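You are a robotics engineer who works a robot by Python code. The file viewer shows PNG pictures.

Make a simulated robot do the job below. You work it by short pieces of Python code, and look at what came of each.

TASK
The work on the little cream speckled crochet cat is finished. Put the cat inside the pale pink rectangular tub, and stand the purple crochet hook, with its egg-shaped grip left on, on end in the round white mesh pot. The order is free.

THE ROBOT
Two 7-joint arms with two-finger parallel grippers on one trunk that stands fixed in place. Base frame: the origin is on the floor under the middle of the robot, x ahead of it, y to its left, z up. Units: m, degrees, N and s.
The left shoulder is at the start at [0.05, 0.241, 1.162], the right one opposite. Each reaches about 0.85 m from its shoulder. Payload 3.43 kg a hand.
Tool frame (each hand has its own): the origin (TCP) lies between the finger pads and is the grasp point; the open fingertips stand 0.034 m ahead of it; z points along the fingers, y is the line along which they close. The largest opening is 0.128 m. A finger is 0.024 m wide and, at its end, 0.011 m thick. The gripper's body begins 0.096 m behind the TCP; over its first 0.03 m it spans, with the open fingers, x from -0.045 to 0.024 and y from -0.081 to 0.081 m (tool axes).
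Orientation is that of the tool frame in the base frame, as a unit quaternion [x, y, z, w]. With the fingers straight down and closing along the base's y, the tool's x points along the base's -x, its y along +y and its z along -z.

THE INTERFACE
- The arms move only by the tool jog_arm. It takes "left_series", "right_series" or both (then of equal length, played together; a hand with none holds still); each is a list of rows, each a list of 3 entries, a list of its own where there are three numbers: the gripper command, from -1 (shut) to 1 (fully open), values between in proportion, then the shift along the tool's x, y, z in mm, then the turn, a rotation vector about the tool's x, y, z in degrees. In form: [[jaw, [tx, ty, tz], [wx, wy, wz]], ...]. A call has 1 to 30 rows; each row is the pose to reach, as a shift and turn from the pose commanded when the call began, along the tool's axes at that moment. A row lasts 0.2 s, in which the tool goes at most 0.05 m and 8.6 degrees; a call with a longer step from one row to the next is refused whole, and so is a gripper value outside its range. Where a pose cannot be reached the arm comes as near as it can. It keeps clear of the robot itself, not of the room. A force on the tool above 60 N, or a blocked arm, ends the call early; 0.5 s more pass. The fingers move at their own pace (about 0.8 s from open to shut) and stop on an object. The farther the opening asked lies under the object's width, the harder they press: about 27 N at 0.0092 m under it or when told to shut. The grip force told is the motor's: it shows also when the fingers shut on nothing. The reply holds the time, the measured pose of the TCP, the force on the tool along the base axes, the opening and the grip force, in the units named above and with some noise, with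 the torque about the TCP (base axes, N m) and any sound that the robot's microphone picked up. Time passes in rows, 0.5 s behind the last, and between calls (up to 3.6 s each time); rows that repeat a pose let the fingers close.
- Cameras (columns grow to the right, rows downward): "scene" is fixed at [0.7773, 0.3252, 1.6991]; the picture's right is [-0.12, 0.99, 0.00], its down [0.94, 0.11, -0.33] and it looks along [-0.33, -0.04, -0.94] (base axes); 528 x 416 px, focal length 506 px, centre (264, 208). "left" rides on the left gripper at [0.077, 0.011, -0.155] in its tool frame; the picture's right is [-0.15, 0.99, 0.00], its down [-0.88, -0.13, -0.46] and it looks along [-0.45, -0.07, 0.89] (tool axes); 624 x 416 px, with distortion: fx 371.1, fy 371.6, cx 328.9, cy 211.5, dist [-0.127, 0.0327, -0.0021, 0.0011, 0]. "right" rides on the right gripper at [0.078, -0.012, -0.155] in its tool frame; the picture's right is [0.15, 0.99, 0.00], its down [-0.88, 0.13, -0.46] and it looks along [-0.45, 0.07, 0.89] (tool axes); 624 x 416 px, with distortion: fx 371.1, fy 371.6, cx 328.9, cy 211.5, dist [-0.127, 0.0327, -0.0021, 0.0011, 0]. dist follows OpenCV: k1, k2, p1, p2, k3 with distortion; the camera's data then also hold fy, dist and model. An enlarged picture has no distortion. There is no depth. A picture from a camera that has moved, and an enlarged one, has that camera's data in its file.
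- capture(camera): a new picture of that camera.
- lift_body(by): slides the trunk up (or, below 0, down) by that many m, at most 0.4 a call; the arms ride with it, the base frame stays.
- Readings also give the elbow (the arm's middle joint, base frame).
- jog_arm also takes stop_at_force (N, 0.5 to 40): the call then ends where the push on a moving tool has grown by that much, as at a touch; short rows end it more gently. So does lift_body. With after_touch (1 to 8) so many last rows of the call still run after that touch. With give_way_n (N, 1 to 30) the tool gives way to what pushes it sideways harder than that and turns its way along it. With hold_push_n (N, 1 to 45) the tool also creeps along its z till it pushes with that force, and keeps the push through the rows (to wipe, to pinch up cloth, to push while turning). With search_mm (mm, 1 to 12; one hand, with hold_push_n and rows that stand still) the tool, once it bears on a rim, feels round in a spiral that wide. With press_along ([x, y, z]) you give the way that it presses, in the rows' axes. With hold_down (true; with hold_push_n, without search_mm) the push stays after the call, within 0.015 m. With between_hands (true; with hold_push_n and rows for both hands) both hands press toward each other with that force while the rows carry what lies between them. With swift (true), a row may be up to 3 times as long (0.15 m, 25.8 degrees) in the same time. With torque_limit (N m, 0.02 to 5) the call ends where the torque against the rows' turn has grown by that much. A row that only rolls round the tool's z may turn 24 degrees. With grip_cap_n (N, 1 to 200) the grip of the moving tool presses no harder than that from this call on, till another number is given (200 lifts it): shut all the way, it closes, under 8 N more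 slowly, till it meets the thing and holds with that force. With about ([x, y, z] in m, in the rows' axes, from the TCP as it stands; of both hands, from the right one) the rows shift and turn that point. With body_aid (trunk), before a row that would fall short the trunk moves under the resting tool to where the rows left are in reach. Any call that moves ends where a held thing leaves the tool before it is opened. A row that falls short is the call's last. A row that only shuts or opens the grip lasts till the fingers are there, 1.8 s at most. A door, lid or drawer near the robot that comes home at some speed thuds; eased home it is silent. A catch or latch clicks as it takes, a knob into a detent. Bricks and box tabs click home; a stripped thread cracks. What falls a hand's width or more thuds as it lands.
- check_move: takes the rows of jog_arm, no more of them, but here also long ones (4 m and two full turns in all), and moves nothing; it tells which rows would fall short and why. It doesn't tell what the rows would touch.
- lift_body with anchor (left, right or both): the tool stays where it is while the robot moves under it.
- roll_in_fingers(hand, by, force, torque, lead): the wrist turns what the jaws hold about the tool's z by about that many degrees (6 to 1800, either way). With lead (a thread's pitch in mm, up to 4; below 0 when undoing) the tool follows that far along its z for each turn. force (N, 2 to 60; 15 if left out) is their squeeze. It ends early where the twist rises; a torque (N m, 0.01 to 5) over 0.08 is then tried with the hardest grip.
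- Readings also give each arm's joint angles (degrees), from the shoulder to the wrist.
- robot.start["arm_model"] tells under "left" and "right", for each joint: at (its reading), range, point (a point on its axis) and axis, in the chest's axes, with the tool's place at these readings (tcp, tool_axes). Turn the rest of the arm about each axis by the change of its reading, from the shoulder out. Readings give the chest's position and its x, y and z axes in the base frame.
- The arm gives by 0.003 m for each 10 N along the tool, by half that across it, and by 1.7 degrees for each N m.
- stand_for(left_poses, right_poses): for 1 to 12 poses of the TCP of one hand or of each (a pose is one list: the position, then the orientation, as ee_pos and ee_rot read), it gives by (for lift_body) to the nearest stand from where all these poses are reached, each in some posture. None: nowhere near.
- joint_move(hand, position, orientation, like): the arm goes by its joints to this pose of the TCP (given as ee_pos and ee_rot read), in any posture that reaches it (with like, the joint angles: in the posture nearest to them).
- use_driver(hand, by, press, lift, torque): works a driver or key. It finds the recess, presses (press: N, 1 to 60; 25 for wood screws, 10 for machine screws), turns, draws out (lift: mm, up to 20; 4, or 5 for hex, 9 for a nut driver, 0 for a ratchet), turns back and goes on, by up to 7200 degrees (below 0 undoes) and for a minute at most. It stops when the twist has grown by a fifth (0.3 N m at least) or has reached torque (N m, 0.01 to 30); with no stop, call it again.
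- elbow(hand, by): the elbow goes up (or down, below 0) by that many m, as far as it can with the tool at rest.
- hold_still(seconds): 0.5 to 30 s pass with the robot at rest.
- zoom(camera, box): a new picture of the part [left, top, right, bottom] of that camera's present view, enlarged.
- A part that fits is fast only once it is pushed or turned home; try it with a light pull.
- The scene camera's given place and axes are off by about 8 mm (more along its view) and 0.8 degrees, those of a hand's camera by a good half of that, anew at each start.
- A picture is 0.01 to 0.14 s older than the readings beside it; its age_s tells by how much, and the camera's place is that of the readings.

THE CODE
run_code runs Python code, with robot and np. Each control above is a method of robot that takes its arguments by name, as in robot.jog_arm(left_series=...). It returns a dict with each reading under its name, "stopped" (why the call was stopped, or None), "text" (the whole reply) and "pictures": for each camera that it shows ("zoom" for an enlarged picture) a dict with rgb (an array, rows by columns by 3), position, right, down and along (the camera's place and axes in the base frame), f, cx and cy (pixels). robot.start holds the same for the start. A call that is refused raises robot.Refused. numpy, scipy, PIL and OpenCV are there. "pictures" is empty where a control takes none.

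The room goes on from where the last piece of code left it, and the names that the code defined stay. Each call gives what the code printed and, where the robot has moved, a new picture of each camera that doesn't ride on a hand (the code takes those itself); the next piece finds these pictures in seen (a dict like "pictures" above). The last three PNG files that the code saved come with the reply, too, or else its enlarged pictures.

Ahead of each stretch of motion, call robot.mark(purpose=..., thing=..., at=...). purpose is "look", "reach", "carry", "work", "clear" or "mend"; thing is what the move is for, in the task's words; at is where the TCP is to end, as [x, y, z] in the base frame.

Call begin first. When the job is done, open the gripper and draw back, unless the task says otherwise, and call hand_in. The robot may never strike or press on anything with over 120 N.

Request:
begin()

```text
The code runs in /workdir/runs/start0.
time_s: 0.0
left_ee_pos: [0.2836, 0.3763, 1.0724]
left_ee_rot: [-0.001, 1.0, 0.0, 0.001]
left_wrist_force: [0.5, -1.1, -0.3]
left_torque: [-0.01, -0.01, 0.0]
left_width: 0.1281
left_grasp_force: 0.1
left_joint angles: [21.2, 115.2, -2.3, 127.5, 120.9, -91.0, 32.6]
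left_elbow: [0.0203, 0.5213, 1.2877]
right_ee_pos: [0.3677, 0.0612, 1.1063]
right_ee_rot: [0.001, 1.0, 0.0, 0.0]
right_wrist_force: [-0.8, 0.6, 0.4]
right_torque: [-0.01, 0.0, 0.03]
right_width: 0.128
right_grasp_force: 0.1
right_joint angles: [113.1, 2.0, -82.6, 85.8, -67.3, 99.2, -92.8]
right_elbow: [0.336, -0.2324, 1.2827]
trunk travel left (down, up): [-0.333, 0.068]
chest position: [-0.0003, -0.0003, 1.1616]
chest axes: [[1.0, 0.0004, 0.0], [-0.0004, 1.0, 0.0], [0.0, 0.0, 1.0]]
at 0 s; pictures: scene
```

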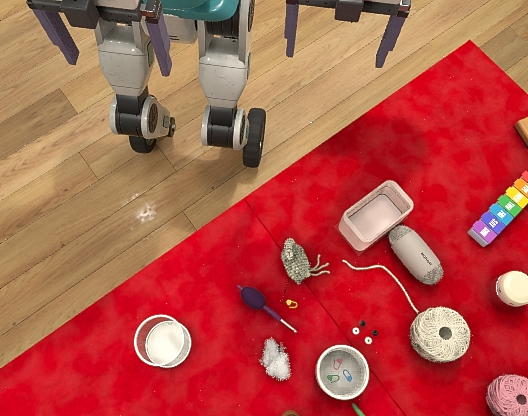

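```python
from PIL import Image
import cv2, json
print(robot.start.keys())
print({k:v for k,v in robot.start['pictures']['scene'].items() if k!='rgb'})
print(robot.start['arm_model'])
def sv(p,name):
    Image.fromarray(np.asarray(p['rgb']).astype(np.uint8)).save(name)
z1=robot.zoom(camera='scene',box=[220,220,350,340])
z2=robot.zoom(camera='scene',box=[120,290,390,416])
z3=robot.zoom(camera='scene',box=[320,160,460,290])
for i,z in enumerate([z1,z2,z3]):
    p=z['pictures']['zoom']; print({k:(v if k!='rgb' else v.shape) for k,v in p.items()}); sv(p,f'z{i}.png')
```

```text
dict_keys(['stopped', 'text', 'time_s', 'left_ee_pos', 'left_ee_rot', 'left_wrist_force', 'left_torque', 'left_width', 'left_grasp_force', 'left_joint angles', 'left_elbow', 'right_ee_pos', 'right_ee_rot', 'right_wrist_force', 'right_torque', 'right_width', 'right_grasp_force', 'right_joint angles', 'right_elbow', 'trunk travel left (down, up)', 'chest position', 'chest axes', 'pictures', 'arm_model'])
{'position': array([0.7773, 0.3252, 1.6991]), 'right': array([-0.1194,  0.9928,  0.    ]), 'down': array([ 0.9367,  0.1127, -0.3316]), 'along': array([-0.3292, -0.0396, -0.9434]), 'f': 505.8, 'cx': 264.0, 'cy': 208.0, 'age_s': 0.03}
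{'left': {'at': [21.21, 115.19, -2.33, 127.48, 120.86, -91.0, 32.56], 'range': [[-66.0, 170.0], [-23.0, 147.0], [-147.0, 147.0], [2.0, 144.0], [-164.0, 164.0], [-115.0, 115.0], [-172.0, 172.0]], 'point': [[0.05, 0.1767, 0.0], [0.05, 0.2411, 0.0], [0.0357, 0.3253, 0.0369], [0.0212, 0.522, 0.1295], [0.1112, 0.4851, 0.1416], [0.2833, 0.3755, 0.1453], [0.2833, 0.3756, 0.0903]], 'axis': [[0.0, -1.0, 0.0], [0.9323, 0.0, 0.3618], [0.154, -0.9049, -0.3968], [0.2892, 0.4252, -0.8576], [-0.8435, 0.5369, -0.0182], [-0.5369, -0.8436, -0.0012], [-0.0013, -0.0006, 1.0]], 'slides': [False, False, False, False, False, False, False], 'tcp': [0.2836, 0.3757, -0.0907], 'tool_axes': [[-1.0, -0.0015, -0.0013], [-0.0015, 1.0, 0.0006], [0.0013, 0.0006, -1.0]]}, 'right': {'at': [113.1, 2.0, -82.65, 85.82, -67.27, 99.16, -92.84], 'range': [[-66.0, 170.0], [-23.0, 147.0], [-147.0, 147.0], [2.0, 144.0], [-164.0, 164.0], [-115.0, 115.0], [-172.0, 172.0]], 'point': [[0.05, -0.1768, 0.0], [0.05, -0.2412, 0.0], [0.1355, -0.2444, 0.0365], [0.3346, -0.2322, 0.1242], [0.3576, -0.1396, 0.1471], [0.3676, 0.0615, 0.1797], [0.3676, 0.0615, 0.1247]], 'axis': [[0.0, -1.0, 0.0], [0.3923, 0.0, -0.9198], [0.9193, -0.0349, 0.3921], [-0.3932, -0.1279, 0.9105], [0.0486, 0.986, 0.1595], [-0.9988, 0.0493, 0.0], [0.0001, 0.0002, -1.0]], 'slides': [False, False, False, False, False, False, False], 'tcp': [0.3676, 0.0616, -0.0563], 'tool_axes': [[-1.0, -0.0003, -0.0001], [-0.0003, 1.0, 0.0002], [0.0001, 0.0002, -1.0]]}}
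{'position': array([0.7773, 0.3252, 1.6991]), 'right': array([-0.1194,  0.9928,  0.    ]), 'down': array([ 0.9367,  0.1127, -0.3316]), 'along': array([-0.3292, -0.0396, -0.9434]), 'f': 1753.4, 'cx': 191.2, 'cy': -41.6, 'age_s': 0.03, 'rgb': (416, 528, 3)}
{'position': array([0.7773, 0.3252, 1.6991]), 'right': array([-0.1194,  0.9928,  0.    ]), 'down': array([ 0.9367,  0.1127, -0.3316]), 'along': array([-0.3292, -0.0396, -0.9434]), 'f': 989.1, 'cx': 281.6, 'cy': 9.2, 'age_s': 0.03, 'rgb': (416, 528, 3)}
{'position': array([0.7773, 0.3252, 1.6991]), 'right': array([-0.1194,  0.9928,  0.    ]), 'down': array([ 0.9367,  0.1127, -0.3316]), 'along': array([-0.3292, -0.0396, -0.9434]), 'f': 1618.5, 'cx': -139.2, 'cy': 153.6, 'age_s': 0.03, 'rgb': (416, 528, 3)}
at 0 s; pictures: z0.png, z1.png, z2.png
```

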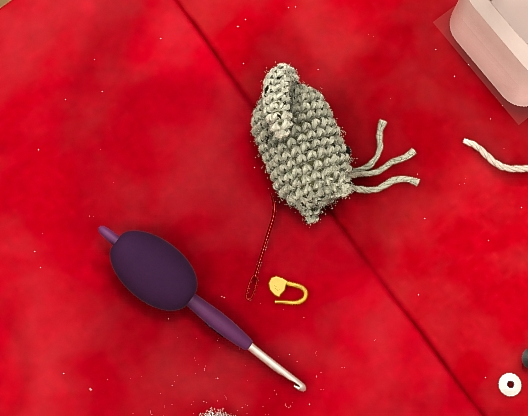

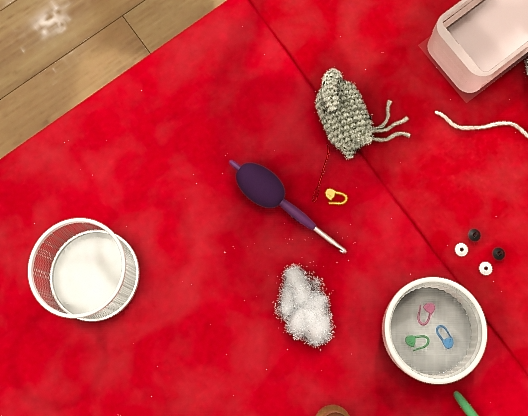

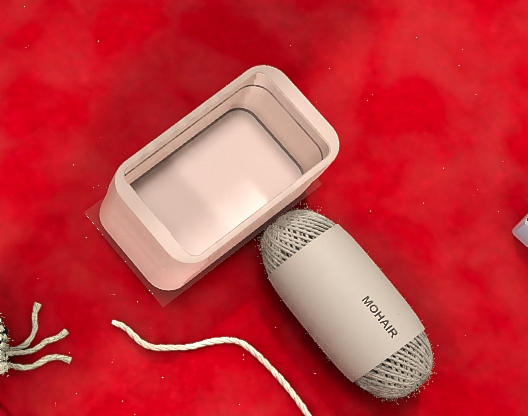

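```python
L0=robot.capture(camera='left')['pictures']['left']
R0=robot.capture(camera='right')['pictures']['right']
S0=robot.capture(camera='scene')['pictures']['scene']
for p in (L0,R0): print({k:(v if k!='rgb' else v.shape) for k,v in p.items()})
sv(L0,'l.png');sv(R0,'r.png')
Image.fromarray(S0['rgb']).resize((1056,832),Image.LANCZOS).save('s.png')
```

```text
{'position': array([0.2063, 0.3873, 1.2263]), 'right': array([0.1447, 0.9895, 0.0037]), 'down': array([ 0.8793, -0.1303,  0.4582]), 'along': array([ 0.4538, -0.063 , -0.8889]), 'f': 371.1, 'cx': 328.9, 'cy': 211.5, 'fy': 371.6, 'dist': array([-0.127 ,  0.0327, -0.0021,  0.0011,  0.    ]), 'model': 'radial', 'age_s': 0.031, 'rgb': (416, 624, 3)}
{'position': array([0.29  , 0.0499, 1.2605]), 'right': array([-1.488e-01,  9.889e-01, -1.000e-04]), 'down': array([0.8809, 0.1325, 0.4544]), 'along': array([ 0.4493,  0.0676, -0.8908]), 'f': 371.1, 'cx': 328.9, 'cy': 211.5, 'fy': 371.6, 'dist': array([-0.127 ,  0.0327, -0.0021,  0.0011,  0.    ]), 'model': 'radial', 'age_s': 0.024, 'rgb': (416, 624, 3)}
at 0 s; pictures: l.png, r.png, s.png
```

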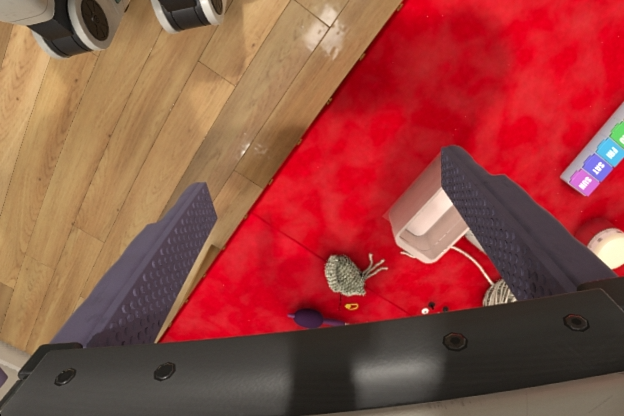

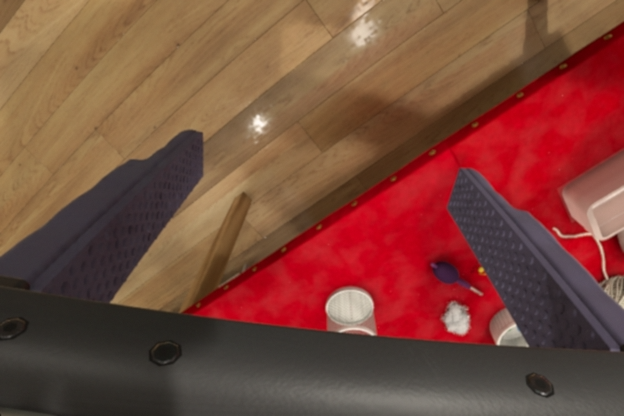

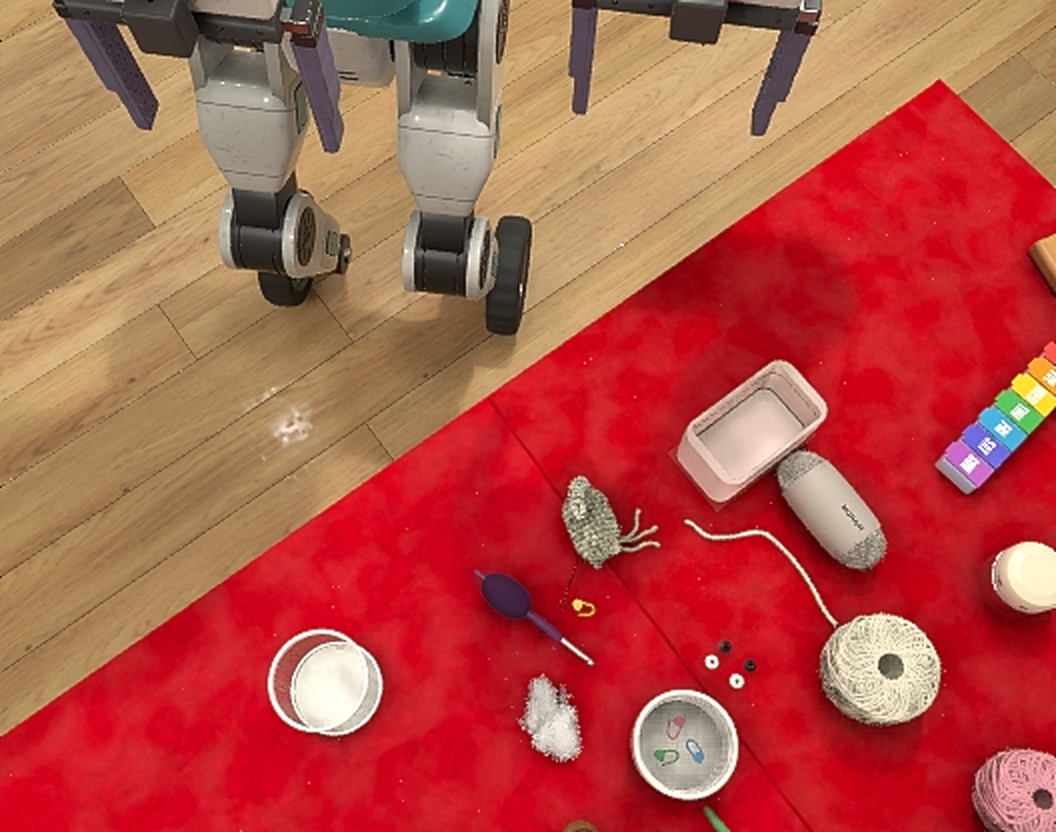

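```python
def zm(cam,box,name=None,up=2):
    p=robot.zoom(camera=cam,box=box)['pictures']['zoom']
    if name:
        im=Image.fromarray(np.asarray(p['rgb']).astype(np.uint8)); im=im.resize((im.width*up,im.height*up),Image.LANCZOS); im.save(name)
    p['up']=up
    return p
ZL=zm('left',[280,240,400,330],'a.png')
ZR=zm('right',[400,240,520,340],'b.png')
ZS=zm('scene',[226,230,336,340],'c.png')
for p in (ZL,ZR,ZS): print({k:(v if k!='rgb' else v.shape) for k,v in p.items()})
```

```text
{'position': array([0.2063, 0.3873, 1.2263]), 'right': array([0.1447, 0.9895, 0.0037]), 'down': array([ 0.8793, -0.1303,  0.4582]), 'along': array([ 0.4538, -0.063 , -0.8889]), 'f': 1665.9, 'cx': 261.2, 'cy': -128.1, 'age_s': 0.031, 'rgb': (414, 624, 3), 'up': 2}
{'position': array([0.29  , 0.0499, 1.2605]), 'right': array([-1.488e-01,  9.889e-01, -1.000e-04]), 'down': array([0.8809, 0.1325, 0.4544]), 'along': array([ 0.4493,  0.0676, -0.8908]), 'f': 1440.9, 'cx': -216.2, 'cy': -111.1, 'age_s': 0.024, 'rgb': (414, 624, 3), 'up': 2}
{'position': array([0.7773, 0.3252, 1.6991]), 'right': array([-0.1194,  0.9928,  0.    ]), 'down': array([ 0.9367,  0.1127, -0.3316]), 'along': array([-0.3292, -0.0396, -0.9434]), 'f': 1912.8, 'cx': 199.7, 'cy': -83.2, 'age_s': 0.03, 'rgb': (416, 528, 3), 'up': 2}
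at 0 s; pictures: a.png, b.png, c.png
```

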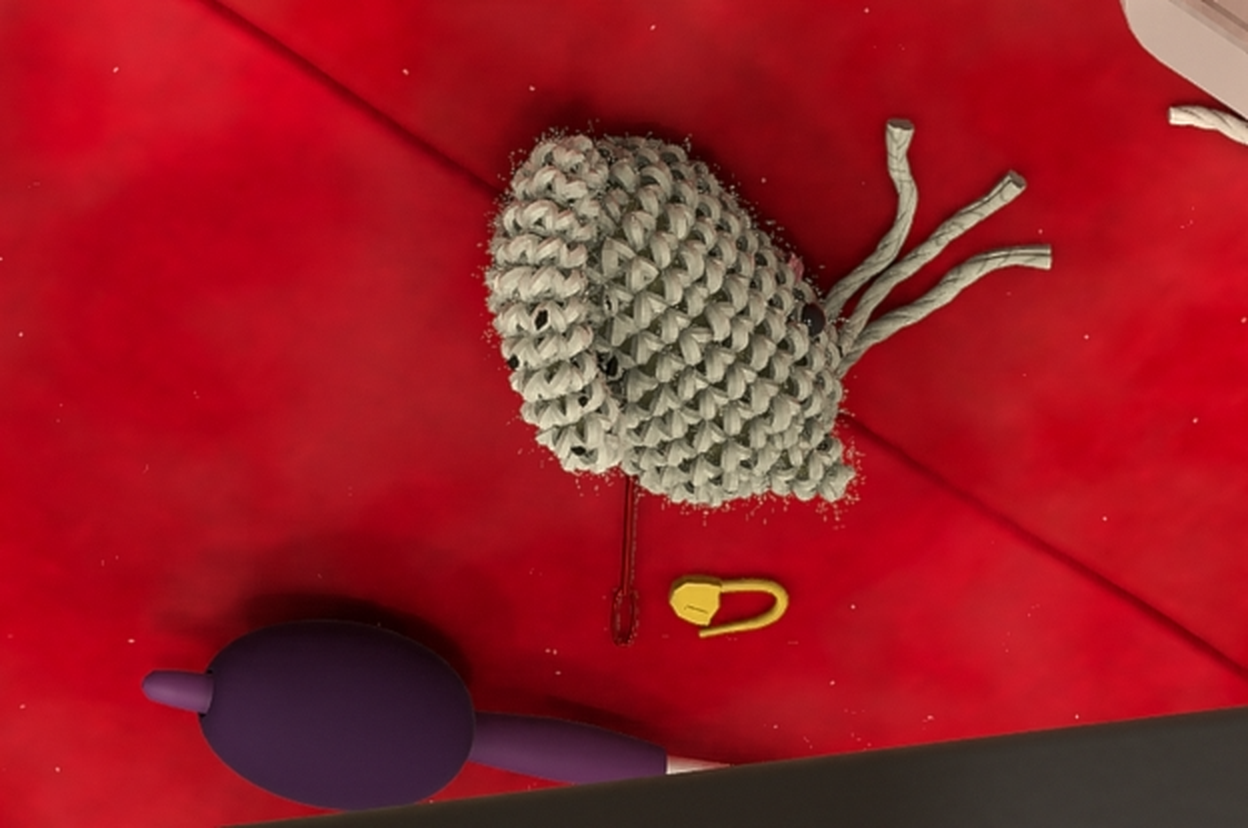

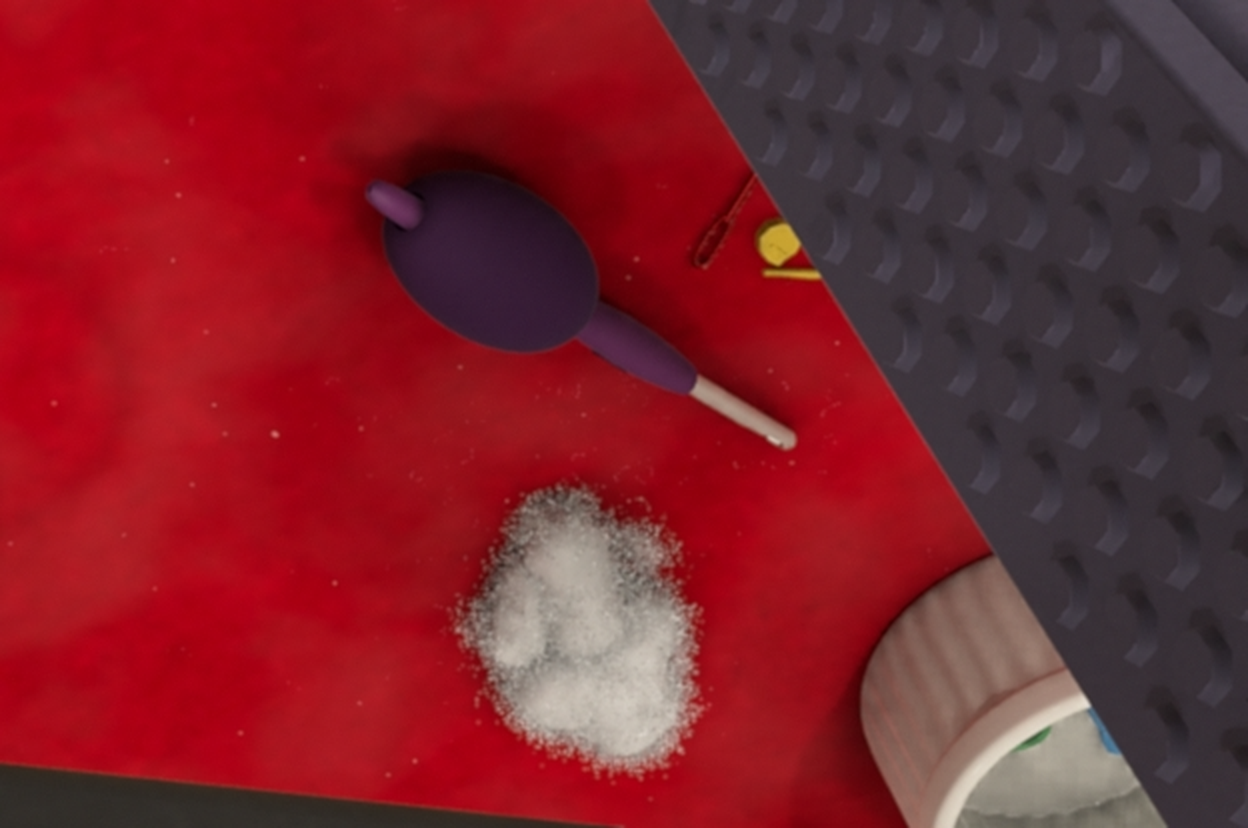

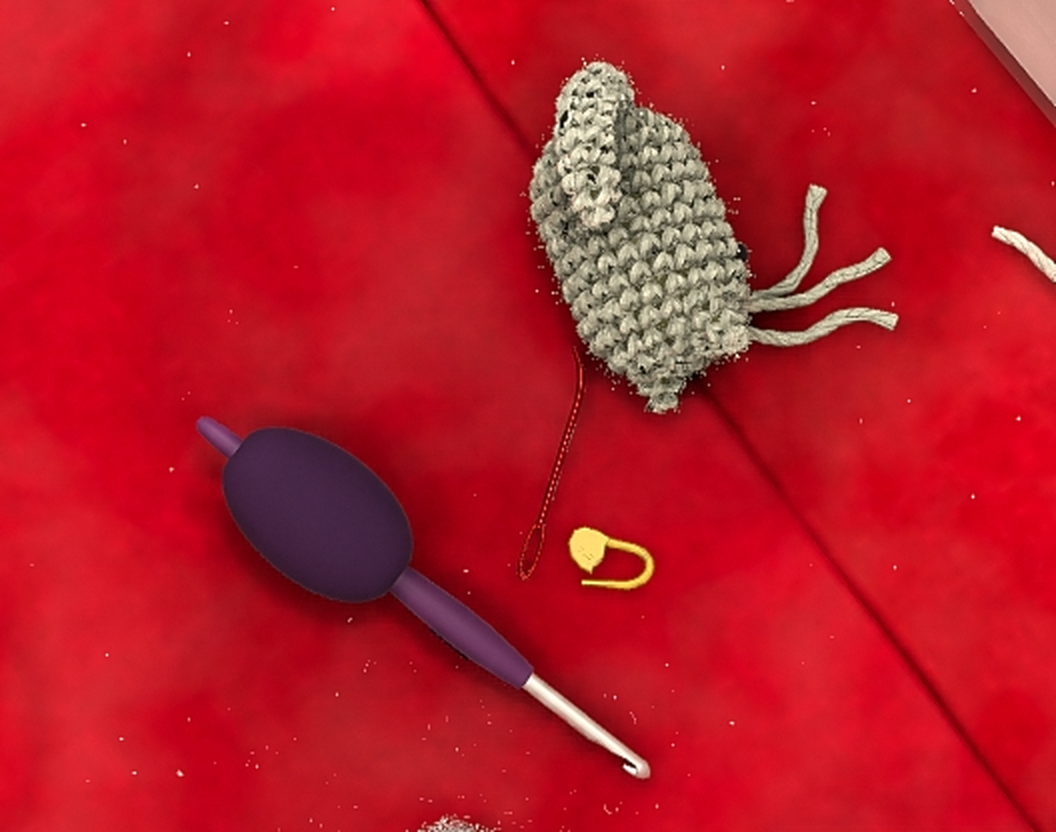

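```python
np.set_printoptions(precision=4,suppress=True)
def ray(p,u,v):
    up=p.get('up',1); u=u/up; v=v/up
    x=(u-p['cx'])/p['f']; y=(v-p['cy'])/p.get('fy',p['f'])
    if 'dist' in p:
        K=np.array([[p['f'],0,p['cx']],[0,p['fy'],p['cy']],[0,0,1]])
        x,y=cv2.undistortPoints(np.array([[[u,v]]],float),K,np.array(p['dist']))[0,0]
    d=x*np.array(p['right'])+y*np.array(p['down'])+np.array(p['along'])
    return np.array(p['position']),d/np.linalg.norm(d)
def tri(*obs):
    A=np.zeros((3,3));b=np.zeros(3);rs=[ray(*o) for o in obs]
    for o,d in rs:
        M=np.eye(3)-np.outer(d,d);A+=M;b+=M@o
    X=np.linalg.solve(A,b)
    return X,[round(1000*np.linalg.norm(np.cross(X-o,d)),1) for o,d in rs]
def onz(p,u,v,z):
    o,d=ray(p,u,v);return o+d*(z-o[2])/d[2]
def proj(p,X):
    d=np.array(X)-p['position'];x=d@p['right']/(d@p['along']);y=d@p['down']/(d@p['along'])
    if 'dist' in p:
        k1,k2,p1,p2,k3=p['dist'];r2=x*x+y*y;k=1+k1*r2+k2*r2*r2
        x,y=x*k+2*p1*x*y+p2*(r2+2*x*x),y*k+p1*(r2+2*y*y)+2*p2*x*y
    return np.array([x*p['f']+p['cx'],y*p.get('fy',p['f'])+p['cy']])*p.get('up',1)
print('needle eye',tri((ZL,624,642),(ZR,700,266),(ZS,525,577)))
print(' LR',tri((ZL,624,642),(ZR,700,266)),' LS',tri((ZL,624,642),(ZS,525,577)),' RS',tri((ZR,700,266),(ZS,525,577)))
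print('marker',tri((ZL,694,598),(ZR,778,242),(ZS,588,547)))
print('butt',tri((ZL,145,686),(ZR,372,190),(ZS,200,421)))
print('egg',tri((ZL,337,714),(ZR,490,260),(ZS,317,515)))
print('neck',tri((ZL,667,768),(ZR,694,385),(ZS,529,681)))
print('tip',tri((ZR,795,443),(ZS,648,773)))
print('wh1',tri((ZL,900,123),(ZS,817,188)))
print('wh2',tri((ZL,1018,180),(ZS,886,255)))
print('wh3',tri((ZL,1050,257),(ZS,896,322)))
print('eye',tri((ZL,812,318),(ZS,741,252)))
print('ear',tri((ZL,845,485),(ZS,660,405)))
print('tail',tri((ZL,585,460),(ZS,595,215)))
print('yarn end',tri((ZL,1172,116),(ZS,996,233)))
print('dust',tri((ZL,532,88),(ZS,513,62)),tri((ZL,763,180),(ZS,722,67)))
PR=zm('right',[300,270,400,350],'a.png')
PS=zm('scene',[120,305,210,380],'b.png')
TL=zm('left',[370,150,500,280],'c.png')
TS=z3['pictures']['zoom']
```

```text
needle eye (array([0.6322, 0.3444, 0.7538]), [np.float64(2.7), np.float64(6.7), np.float64(6.2)])
 LR (array([0.6247, 0.3454, 0.7614]), [np.float64(3.1), np.float64(3.1)])  LS (array([0.6358, 0.3422, 0.7532]), [np.float64(3.1), np.float64(3.1)])  RS (array([0.6315, 0.3443, 0.7507]), [np.float64(6.2), np.float64(6.2)])
marker (array([0.6231, 0.3587, 0.7544]), [np.float64(2.7), np.float64(6.6), np.float64(6.0)])
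butt (array([0.6089, 0.2607, 0.776 ]), [np.float64(3.4), np.float64(5.6), np.float64(4.7)])
egg (array([0.6265, 0.292 , 0.7697]), [np.float64(3.1), np.float64(6.0), np.float64(5.4)])
neck (array([0.6578, 0.3486, 0.7611]), [np.float64(2.4), np.float64(6.8), np.float64(6.9)])
tip (array([0.6744, 0.3795, 0.7525]), [np.float64(7.0), np.float64(7.0)])
wh1 (array([0.5291, 0.4045, 0.7526]), [np.float64(2.3), np.float64(2.3)])
wh2 (array([0.5442, 0.4234, 0.752 ]), [np.float64(2.4), np.float64(2.4)])
wh3 (array([0.561 , 0.4274, 0.7521]), [np.float64(2.6), np.float64(2.6)])
eye (array([0.5528, 0.3854, 0.7721]), [np.float64(2.2), np.float64(2.2)])
ear (array([0.5924, 0.3784, 0.7676]), [np.float64(11.1), np.float64(11.1)])
tail (array([0.5546, 0.347 , 0.7997]), [np.float64(1.2), np.float64(1.2)])
yarn end (array([0.535 , 0.4504, 0.7518]), [np.float64(2.2), np.float64(2.2)])
dust (array([0.5082, 0.3341, 0.7588]), [np.float64(12.3), np.float64(12.3)]) (array([0.5113, 0.3781, 0.7895]), [np.float64(4.7), np.float64(4.7)])
at 0 s; pictures: a.png, b.png, c.png
```

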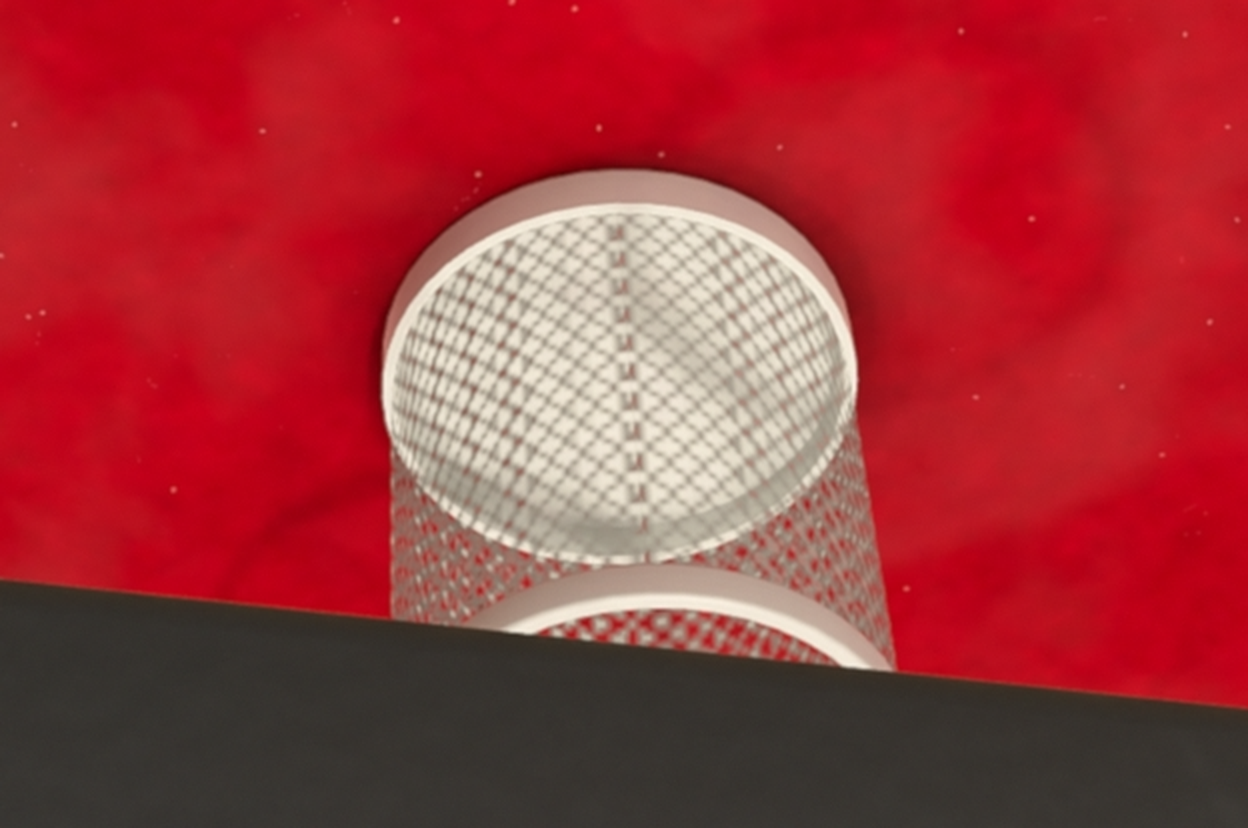

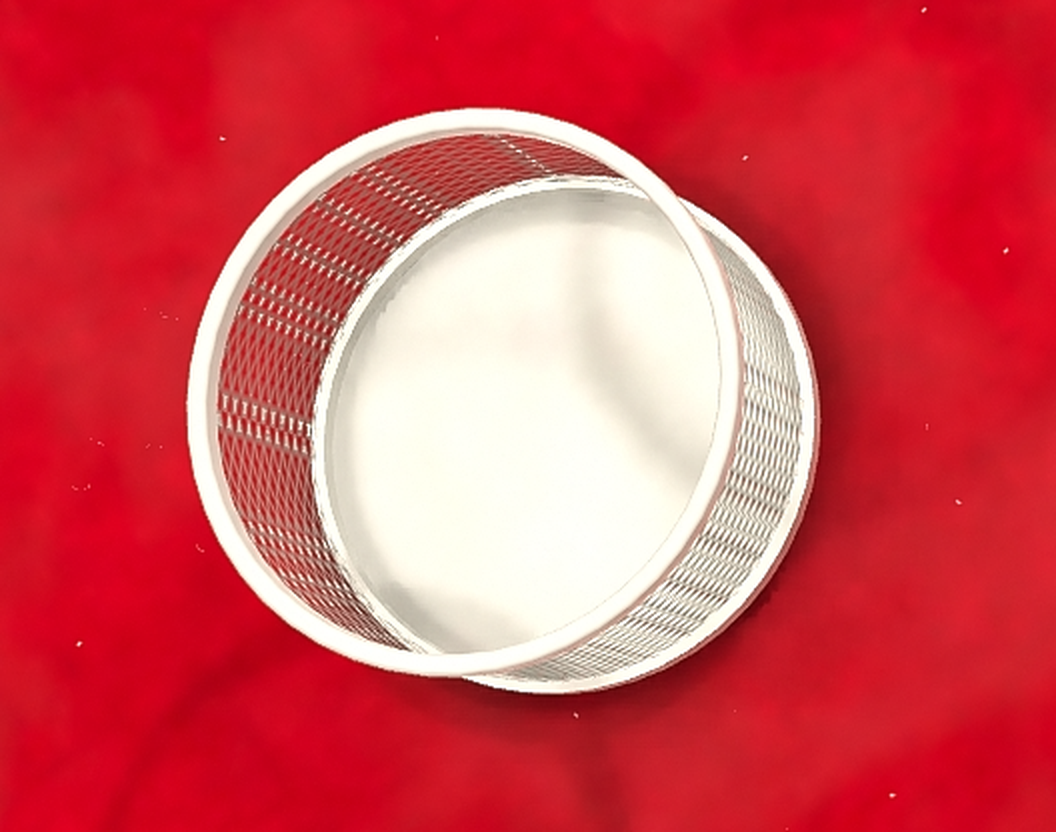

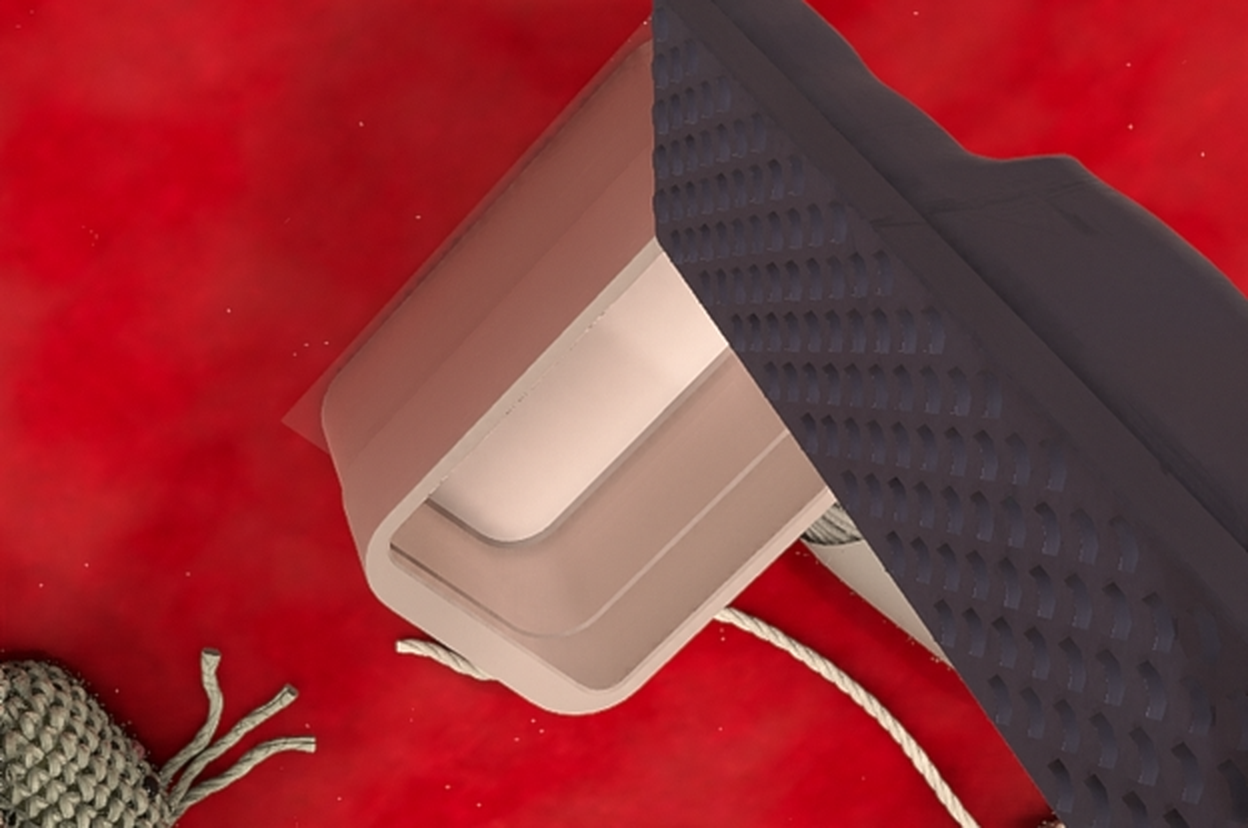

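```python
TS=zm('scene',[328,172,428,258],'a.png')
CS=zm('scene',[266,228,346,298],'b.png')
TR=zm('right',[534,130,624,260],'c.png')
from scipy.optimize import least_squares
def circ(p,pts,z):
    P=np.array([onz(p,u,v,z)[:2] for u,v in pts])
    r=least_squares(lambda q:np.linalg.norm(P-q[:2],axis=1)-q[2],[*P.mean(0),0.04]);return r.x,np.abs(r.fun).max()
rim_o=[(187,410),(480,108),(745,375),(445,677),(260,208),(660,183),(262,600),(665,585)]
rim_i=[(218,410),(480,133),(720,375),(445,654)]
base_o=[(818,420),(555,693),(745,245),(750,600),(310,450),(570,176)]
for z in (0.752,0.762): print('base',z,circ(PS,base_o,z))
for z in (0.83,0.84,0.85,0.86): print('rim',z,circ(PS,rim_o,z),circ(PS,rim_i,z))
for z in (0.752,0.762): print('baseR',z,circ(PR,[(384,390),(620,204),(857,380),(630,565),(450,262),(790,255)],z))
for z in (0.83,0.84,0.85,0.86): print('rimR',z,onz(PR,655,595,z),onz(PR,655,610,z))
print('baseR0',onz(PR,620,169,0.752))
print('ear',tri((ZL,845,485),(ZS,740,345)))
```

```text
base 0.752 (array([0.7269, 0.1443, 0.0412]), np.float64(0.00035820130675994627))
base 0.762 (array([0.7274, 0.1462, 0.0407]), np.float64(0.0003544192210159225))
rim 0.83 (array([0.7267, 0.1433, 0.0418]), np.float64(0.0007366114269242927)) (array([0.7268, 0.1439, 0.0378]), np.float64(0.00019742975826783637))
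rim 0.84 (array([0.7273, 0.1454, 0.0413]), np.float64(0.0007281358616301123)) (array([0.7273, 0.146 , 0.0374]), np.float64(0.00019515810119508092))
rim 0.85 (array([0.7279, 0.1475, 0.0408]), np.float64(0.0007196602963207496)) (array([0.7279, 0.1481, 0.037 ]), np.float64(0.000192886444073663))
rim 0.86 (array([0.7285, 0.1496, 0.0403]), np.float64(0.0007111847308636857)) (array([0.7285, 0.1501, 0.0365]), np.float64(0.0001906147869783839))
baseR 0.752 (array([0.7338, 0.1548, 0.042 ]), np.float64(0.0002435443878130092))
baseR 0.762 (array([0.7251, 0.1528, 0.0412]), np.float64(0.00023875492126974873))
rimR 0.83 [0.7059 0.1514 0.83  ] [0.709  0.1519 0.83  ]
rimR 0.84 [0.6962 0.149  0.84  ] [0.6992 0.1496 0.84  ]
rimR 0.85 [0.6865 0.1466 0.85  ] [0.6895 0.1472 0.85  ]
rimR 0.86 [0.6769 0.1443 0.86  ] [0.6798 0.1448 0.86  ]
baseR0 [0.6852 0.1462 0.752 ]
ear (array([0.5787, 0.3869, 0.7845]), [np.float64(2.6), np.float64(2.6)])
at 0 s; pictures: a.png, b.png, c.png
```

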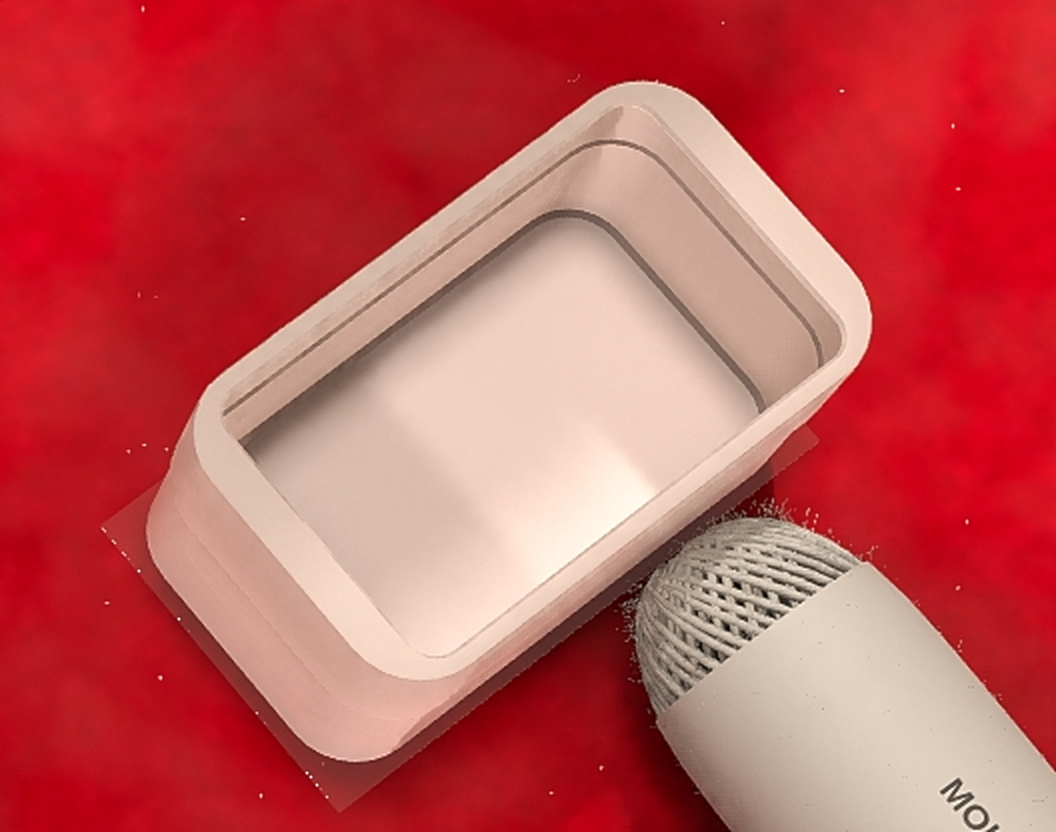

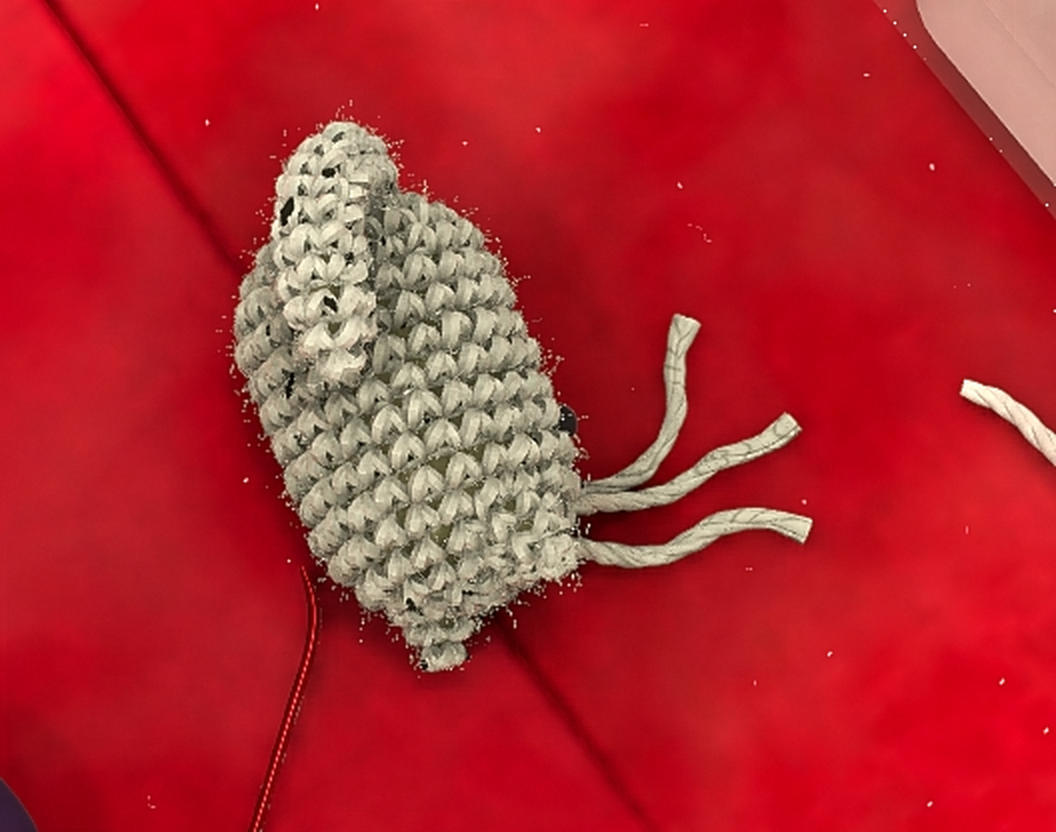

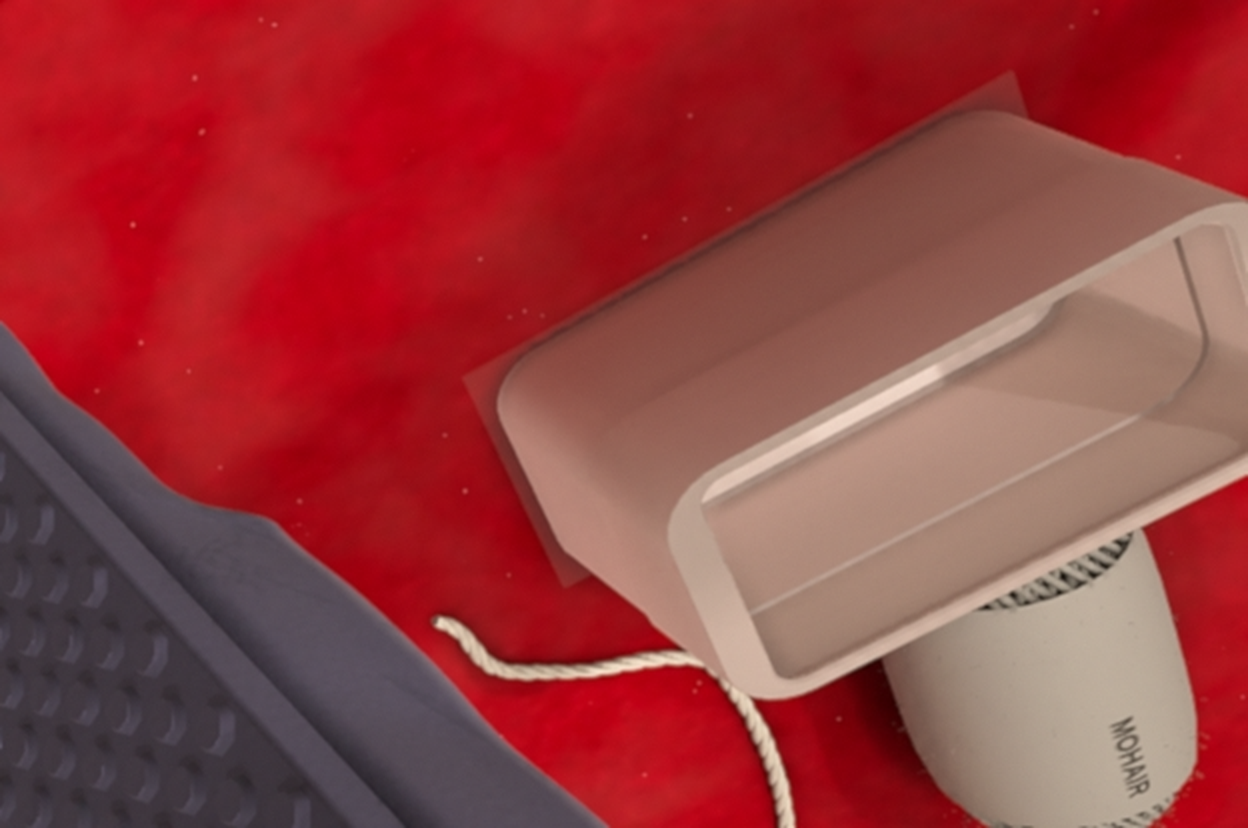

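```python
from scipy.spatial.transform import Rotation as Rot, Slerp
st=robot.start
def tag(p,cam,rd=None):
    p['cam']=cam
    if cam!='scene':
        p['Rt']=Rot.from_quat(rd[cam+'_ee_rot']).as_matrix()
    else: p['Rt']=np.eye(3)
    return p
for p in (ZL,TL,L0): tag(p,'left',st)
for p in (ZR,TR,PR,R0): tag(p,'right',st)
for p in (ZS,TS,PS,CS,S0): tag(p,'scene')
CI={'scene':0,'left':1,'right':2}
def cor(p,c):
    e=c[6*CI[p['cam']]:][:6]; q=dict(p); R=Rot.from_rotvec(p['Rt']@e[3:]).as_matrix()
    q['position']=p['position']+p['Rt']@e[:3]
    for k in('right','down','along'): q[k]=R@p[k]
    return q
OBS={
'needle':(0.001,[(ZL,624,642),(ZR,700,266),(ZS,525,577)]),
'marker':(0.003,[(ZL,694,598),(ZR,778,242),(ZS,588,547)]),
'butt':(None,[(ZL,150,686),(ZR,375,192),(ZS,203,424)]),
'egg':(None,[(ZL,337,714),(ZR,490,260),(ZS,317,515)]),
'neck':(None,[(ZL,667,768),(ZR,692,383),(ZS,529,681)]),
'tip':(None,[(ZR,788,440),(ZS,642,770)]),
'wh1':(0.0015,[(ZL,900,123),(ZS,817,188),(TL,211,651),(CS,686,318)]),
'wh2':(0.0015,[(ZL,1018,180),(ZS,886,255),(TL,293,690),(CS,795,421)]),
'wh3':(0.0015,[(ZL,1050,257),(ZS,896,322),(TL,315,745),(CS,810,530)]),
'yarn':(0.0015,[(ZL,1172,116),(ZS,996,233),(TR,436,622),(TL,397,647)]),
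'c1':(0.0005,[(TS,102,527),(TL,281,421),(TR,464,379)]),
'c2':(0.0005,[(TS,340,812),(TR,564,587)]),
'd1':(0,[(TS,243,218),(TL,361,124),(TR,690,116)]),
'd2':(0,[(PS,745,157),(PR,780,147)]),
'd3':(0,[(PS,1005,250),(PR,1032,218)]),
'd4':(0,[(PS,222,138),(PR,262,131)]),
'd5':(0,[(PS,79,644),(PR,174,490)]),
'd6':(0,[(PS,958,502),(PR,976,397)]),
'd7':(0,[(PS,892,795),(PR,906,589)]),
'eye':(None,[(ZL,812,318),(CS,564,420)]),
'ear':(None,[(ZL,845,485),(CS,565,562)]),
'tailtip':(None,[(ZL,585,455),(CS,335,365)]),
}
def BA(OBS):
    names=list(OBS);X0=[tri(*OBS[n][1])[0] for n in names]
    def f(x):
        c=x[:18];zt=x[18];r=[]
        for i,(sp,sr) in enumerate([(0.006,0.6),(0.003,0.35),(0.003,0.35)]):
            r+=list(c[6*i:6*i+3]/sp)+list(c[6*i+3:6*i+6]/np.radians(sr))
        cache={}
        for j,n in enumerate(names):
            X=x[19+3*j:22+3*j];h,ob=OBS[n]
            if h is not None: r.append((X[2]-zt-h)/0.0005)
            for p,u,v in ob:
                if id(p) not in cache: cache[id(p)]=cor(p,c)
                r+=list((proj(cache[id(p)],X)-[u,v])/(2.0 if h is not None else 5.0))
        return np.array(r)
    s=least_squares(f,np.r_[np.zeros(18),0.752,np.ravel(X0)],loss='soft_l1',f_scale=2,x_scale=0.005)
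    c=s.x[:18];P={n:s.x[19+3*j:22+3*j] for j,n in enumerate(names)}
    print('zt',s.x[18],'c',c.reshape(3,6)*[1000,1000,1000,57.3,57.3,57.3])
    for n in names: print(n,P[n],[np.round(proj(cor(p,c),P[n])-[u,v]).tolist() for p,u,v in OBS[n][1]])
    return c,s.x[18],P
C,ZT,P=BA(OBS)
```

```text
zt 0.762398323325835 c [[-3.7732 -0.4699  5.0056  0.2806  0.1488  0.8542]
 [ 4.066  -0.7595 -4.1058  0.1767 -0.215   0.3095]
 [-6.0761  0.896   6.9319 -0.2174 -0.468   0.3115]]
needle [0.6296 0.3412 0.7634] [[0.0, -0.0], [-1.0, 0.0], [0.0, -0.0]]
marker [0.6204 0.3552 0.7646] [[-0.0, 2.0], [2.0, 0.0], [-1.0, -1.0]]
butt [0.6071 0.259  0.7848] [[-0.0, -2.0], [0.0, 2.0], [-0.0, -0.0]]
egg [0.624  0.2893 0.779 ] [[-0.0, -2.0], [-0.0, 2.0], [0.0, -0.0]]
neck [0.6551 0.3454 0.7701] [[-0.0, -0.0], [-1.0, 1.0], [2.0, -1.0]]
tip [0.6715 0.3748 0.7642] [[-1.0, 0.0], [1.0, -0.0]]
wh1 [0.5229 0.4024 0.7639] [[-1.0, -0.0], [1.0, -0.0], [-1.0, 0.0], [1.0, 0.0]]
wh2 [0.5375 0.4212 0.7639] [[0.0, -0.0], [1.0, -2.0], [-1.0, 0.0], [-0.0, 1.0]]
wh3 [0.5546 0.4253 0.7638] [[-0.0, 1.0], [1.0, 0.0], [-1.0, -1.0], [0.0, -0.0]]
yarn [0.5285 0.4477 0.7639] [[-0.0, 0.0], [-1.0, -0.0], [-0.0, -0.0], [1.0, -0.0]]
c1 [0.4624 0.4251 0.7631] [[-0.0, 0.0], [1.0, -0.0], [-1.0, -0.0]]
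c2 [0.5146 0.477  0.7628] [[-0.0, -0.0], [0.0, 1.0]]
d1 [0.392  0.4482 0.7628] [[0.0, 1.0], [0.0, -1.0], [-1.0, -0.0]]
d2 [0.6766 0.1698 0.7625] [[0.0, 0.0], [-0.0, -0.0]]
d3 [0.6855 0.2149 0.7624] [[0.0, -0.0], [-0.0, 0.0]]
d4 [0.6853 0.0837 0.7626] [[-0.0, 1.0], [0.0, -1.0]]
d5 [0.7666 0.0783 0.7625] [[-0.0, 0.0], [0.0, -0.0]]
d6 [0.7259 0.2141 0.7623] [[-0.0, -0.0], [0.0, 0.0]]
d7 [0.7717 0.2114 0.7623] [[-1.0, 0.0], [1.0, -0.0]]
eye [0.5468 0.3835 0.7825] [[-0.0, 0.0], [0.0, 0.0]]
ear [0.572  0.3852 0.7953] [[-1.0, 0.0], [1.0, 0.0]]
tailtip [0.5491 0.3455 0.8077] [[5.0, -0.0], [-5.0, -1.0]]
at 0 s; pictures: none, as the robot has not moved
```

```python
def geom(C,ZT):
    ts,tl,tr,cs,zl,ps,pr=[cor(p,C) for p in (TS,TL,TR,CS,ZL,PS,PR)]
    X,e=tri((ts,222,405),(tl,388,546),(tr,703,497));print('rim corner',X,e)
    X2,e=tri((ts,436,657),(tl,598,689),(tr,788,677));print('rim corner2',X2,e)
    X3,e=tri((ts,632,106),(tr,1220,226));print('rim corner3',X3,e)
    zr=(X[2]+X2[2]+X3[2])/3
    E=[((240,378),(600,115)),((665,122),(835,315)),((830,362),(470,645)),((405,642),(230,432))]
    Ls=[(onz(ts,*a,zr)[:2],onz(ts,*b,zr)[:2]) for a,b in E]
    cs_=[]
    for i in range(4):
        a,b=Ls[i];c,d=Ls[(i+1)%4];t=np.linalg.solve(np.c_[b-a,c-d],c-a);cs_.append(a+t[0]*(b-a))
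    cs_=np.array(cs_);print(cs_,'centre',cs_.mean(0),[np.linalg.norm(cs_[i]-cs_[i-1]) for i in range(4)],'h',zr-ZT)
    d=cs_[0]-cs_[3]+cs_[1]-cs_[2];print('long axis deg',np.degrees(np.arctan2(d[1],d[0])))
    print('floor',[onz(ts,*a,ZT+0.004) for a in [(245,447),(540,222),(610,235),(757,405)]])
    out=[(235,330),(255,400),(285,490),(325,570),(400,625),(440,670),(500,610),(575,560),(580,470),(545,380),(515,290),(470,220),(410,190),(255,262)]
    O=np.array([onz(cs,*a,ZT+0.021) for a in out]);print(O)
    print('pot base',circ(ps,base_o,ZT+0.008),circ(pr,[(384,390),(620,204),(857,380),(630,565),(450,262),(790,255)],ZT+0.009))
    for h in (0.08,0.085,0.09): print(h,circ(ps,rim_i,ZT+h),onz(pr,655,610,ZT+h))
    return cs_,zr,O
TUB,ZRIM,CATO=geom(C,ZT)
```

```text
rim corner [0.4579 0.4383 0.8302] [np.float64(0.4), np.float64(0.6), np.float64(0.9)]
rim corner2 [0.5005 0.4814 0.8284] [np.float64(0.7), np.float64(0.9), np.float64(0.5)]
rim corner3 [0.3854 0.5122 0.8303] [np.float64(0.5), np.float64(0.5)]
[[0.3818 0.5126]
 [0.4279 0.5571]
 [0.5047 0.4813]
 [0.4572 0.4353]] centre [0.4429 0.4966] [np.float64(0.10795744325415979), np.float64(0.06401376200045865), np.float64(0.10787433621034864), np.float64(0.06603939367462017)] h 0.06719389757608507
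long axis deg 134.846945473324
floor [array([0.4427, 0.452 , 0.7664]), array([0.3858, 0.5082, 0.7664]), array([0.3867, 0.5226, 0.7664]), array([0.4196, 0.5542, 0.7664])]
[[0.5396 0.3306 0.7834]
 [0.5504 0.3351 0.7834]
 [0.564  0.3415 0.7834]
 [0.5757 0.3491 0.7834]
 [0.5827 0.3616 0.7834]
 [0.5888 0.3685 0.7834]
 [0.5782 0.3767 0.7834]
 [0.5689 0.3874 0.7834]
 [0.5546 0.3867 0.7834]
 [0.541  0.3798 0.7834]
 [0.5272 0.3735 0.7834]
 [0.5169 0.3652 0.7834]
 [0.5133 0.3553 0.7834]
 [0.5283 0.3324 0.7834]]
pot base (array([0.7241, 0.1503, 0.0405]), np.float64(0.000328818434227697)) (array([0.7248, 0.1506, 0.0403]), np.float64(0.00010421808753181133))
0.08 (array([0.7239, 0.1486, 0.0375]), np.float64(0.00021817544601915317)) [0.7037 0.1485 0.8424]
0.085 (array([0.7242, 0.1496, 0.0373]), np.float64(0.00021690949755812788)) [0.6988 0.1473 0.8474]
0.09 (array([0.7244, 0.1506, 0.037 ]), np.float64(0.00021564354918324896)) [0.6938 0.1461 0.8524]
at 0 s; pictures: none, as the robot has not moved
```

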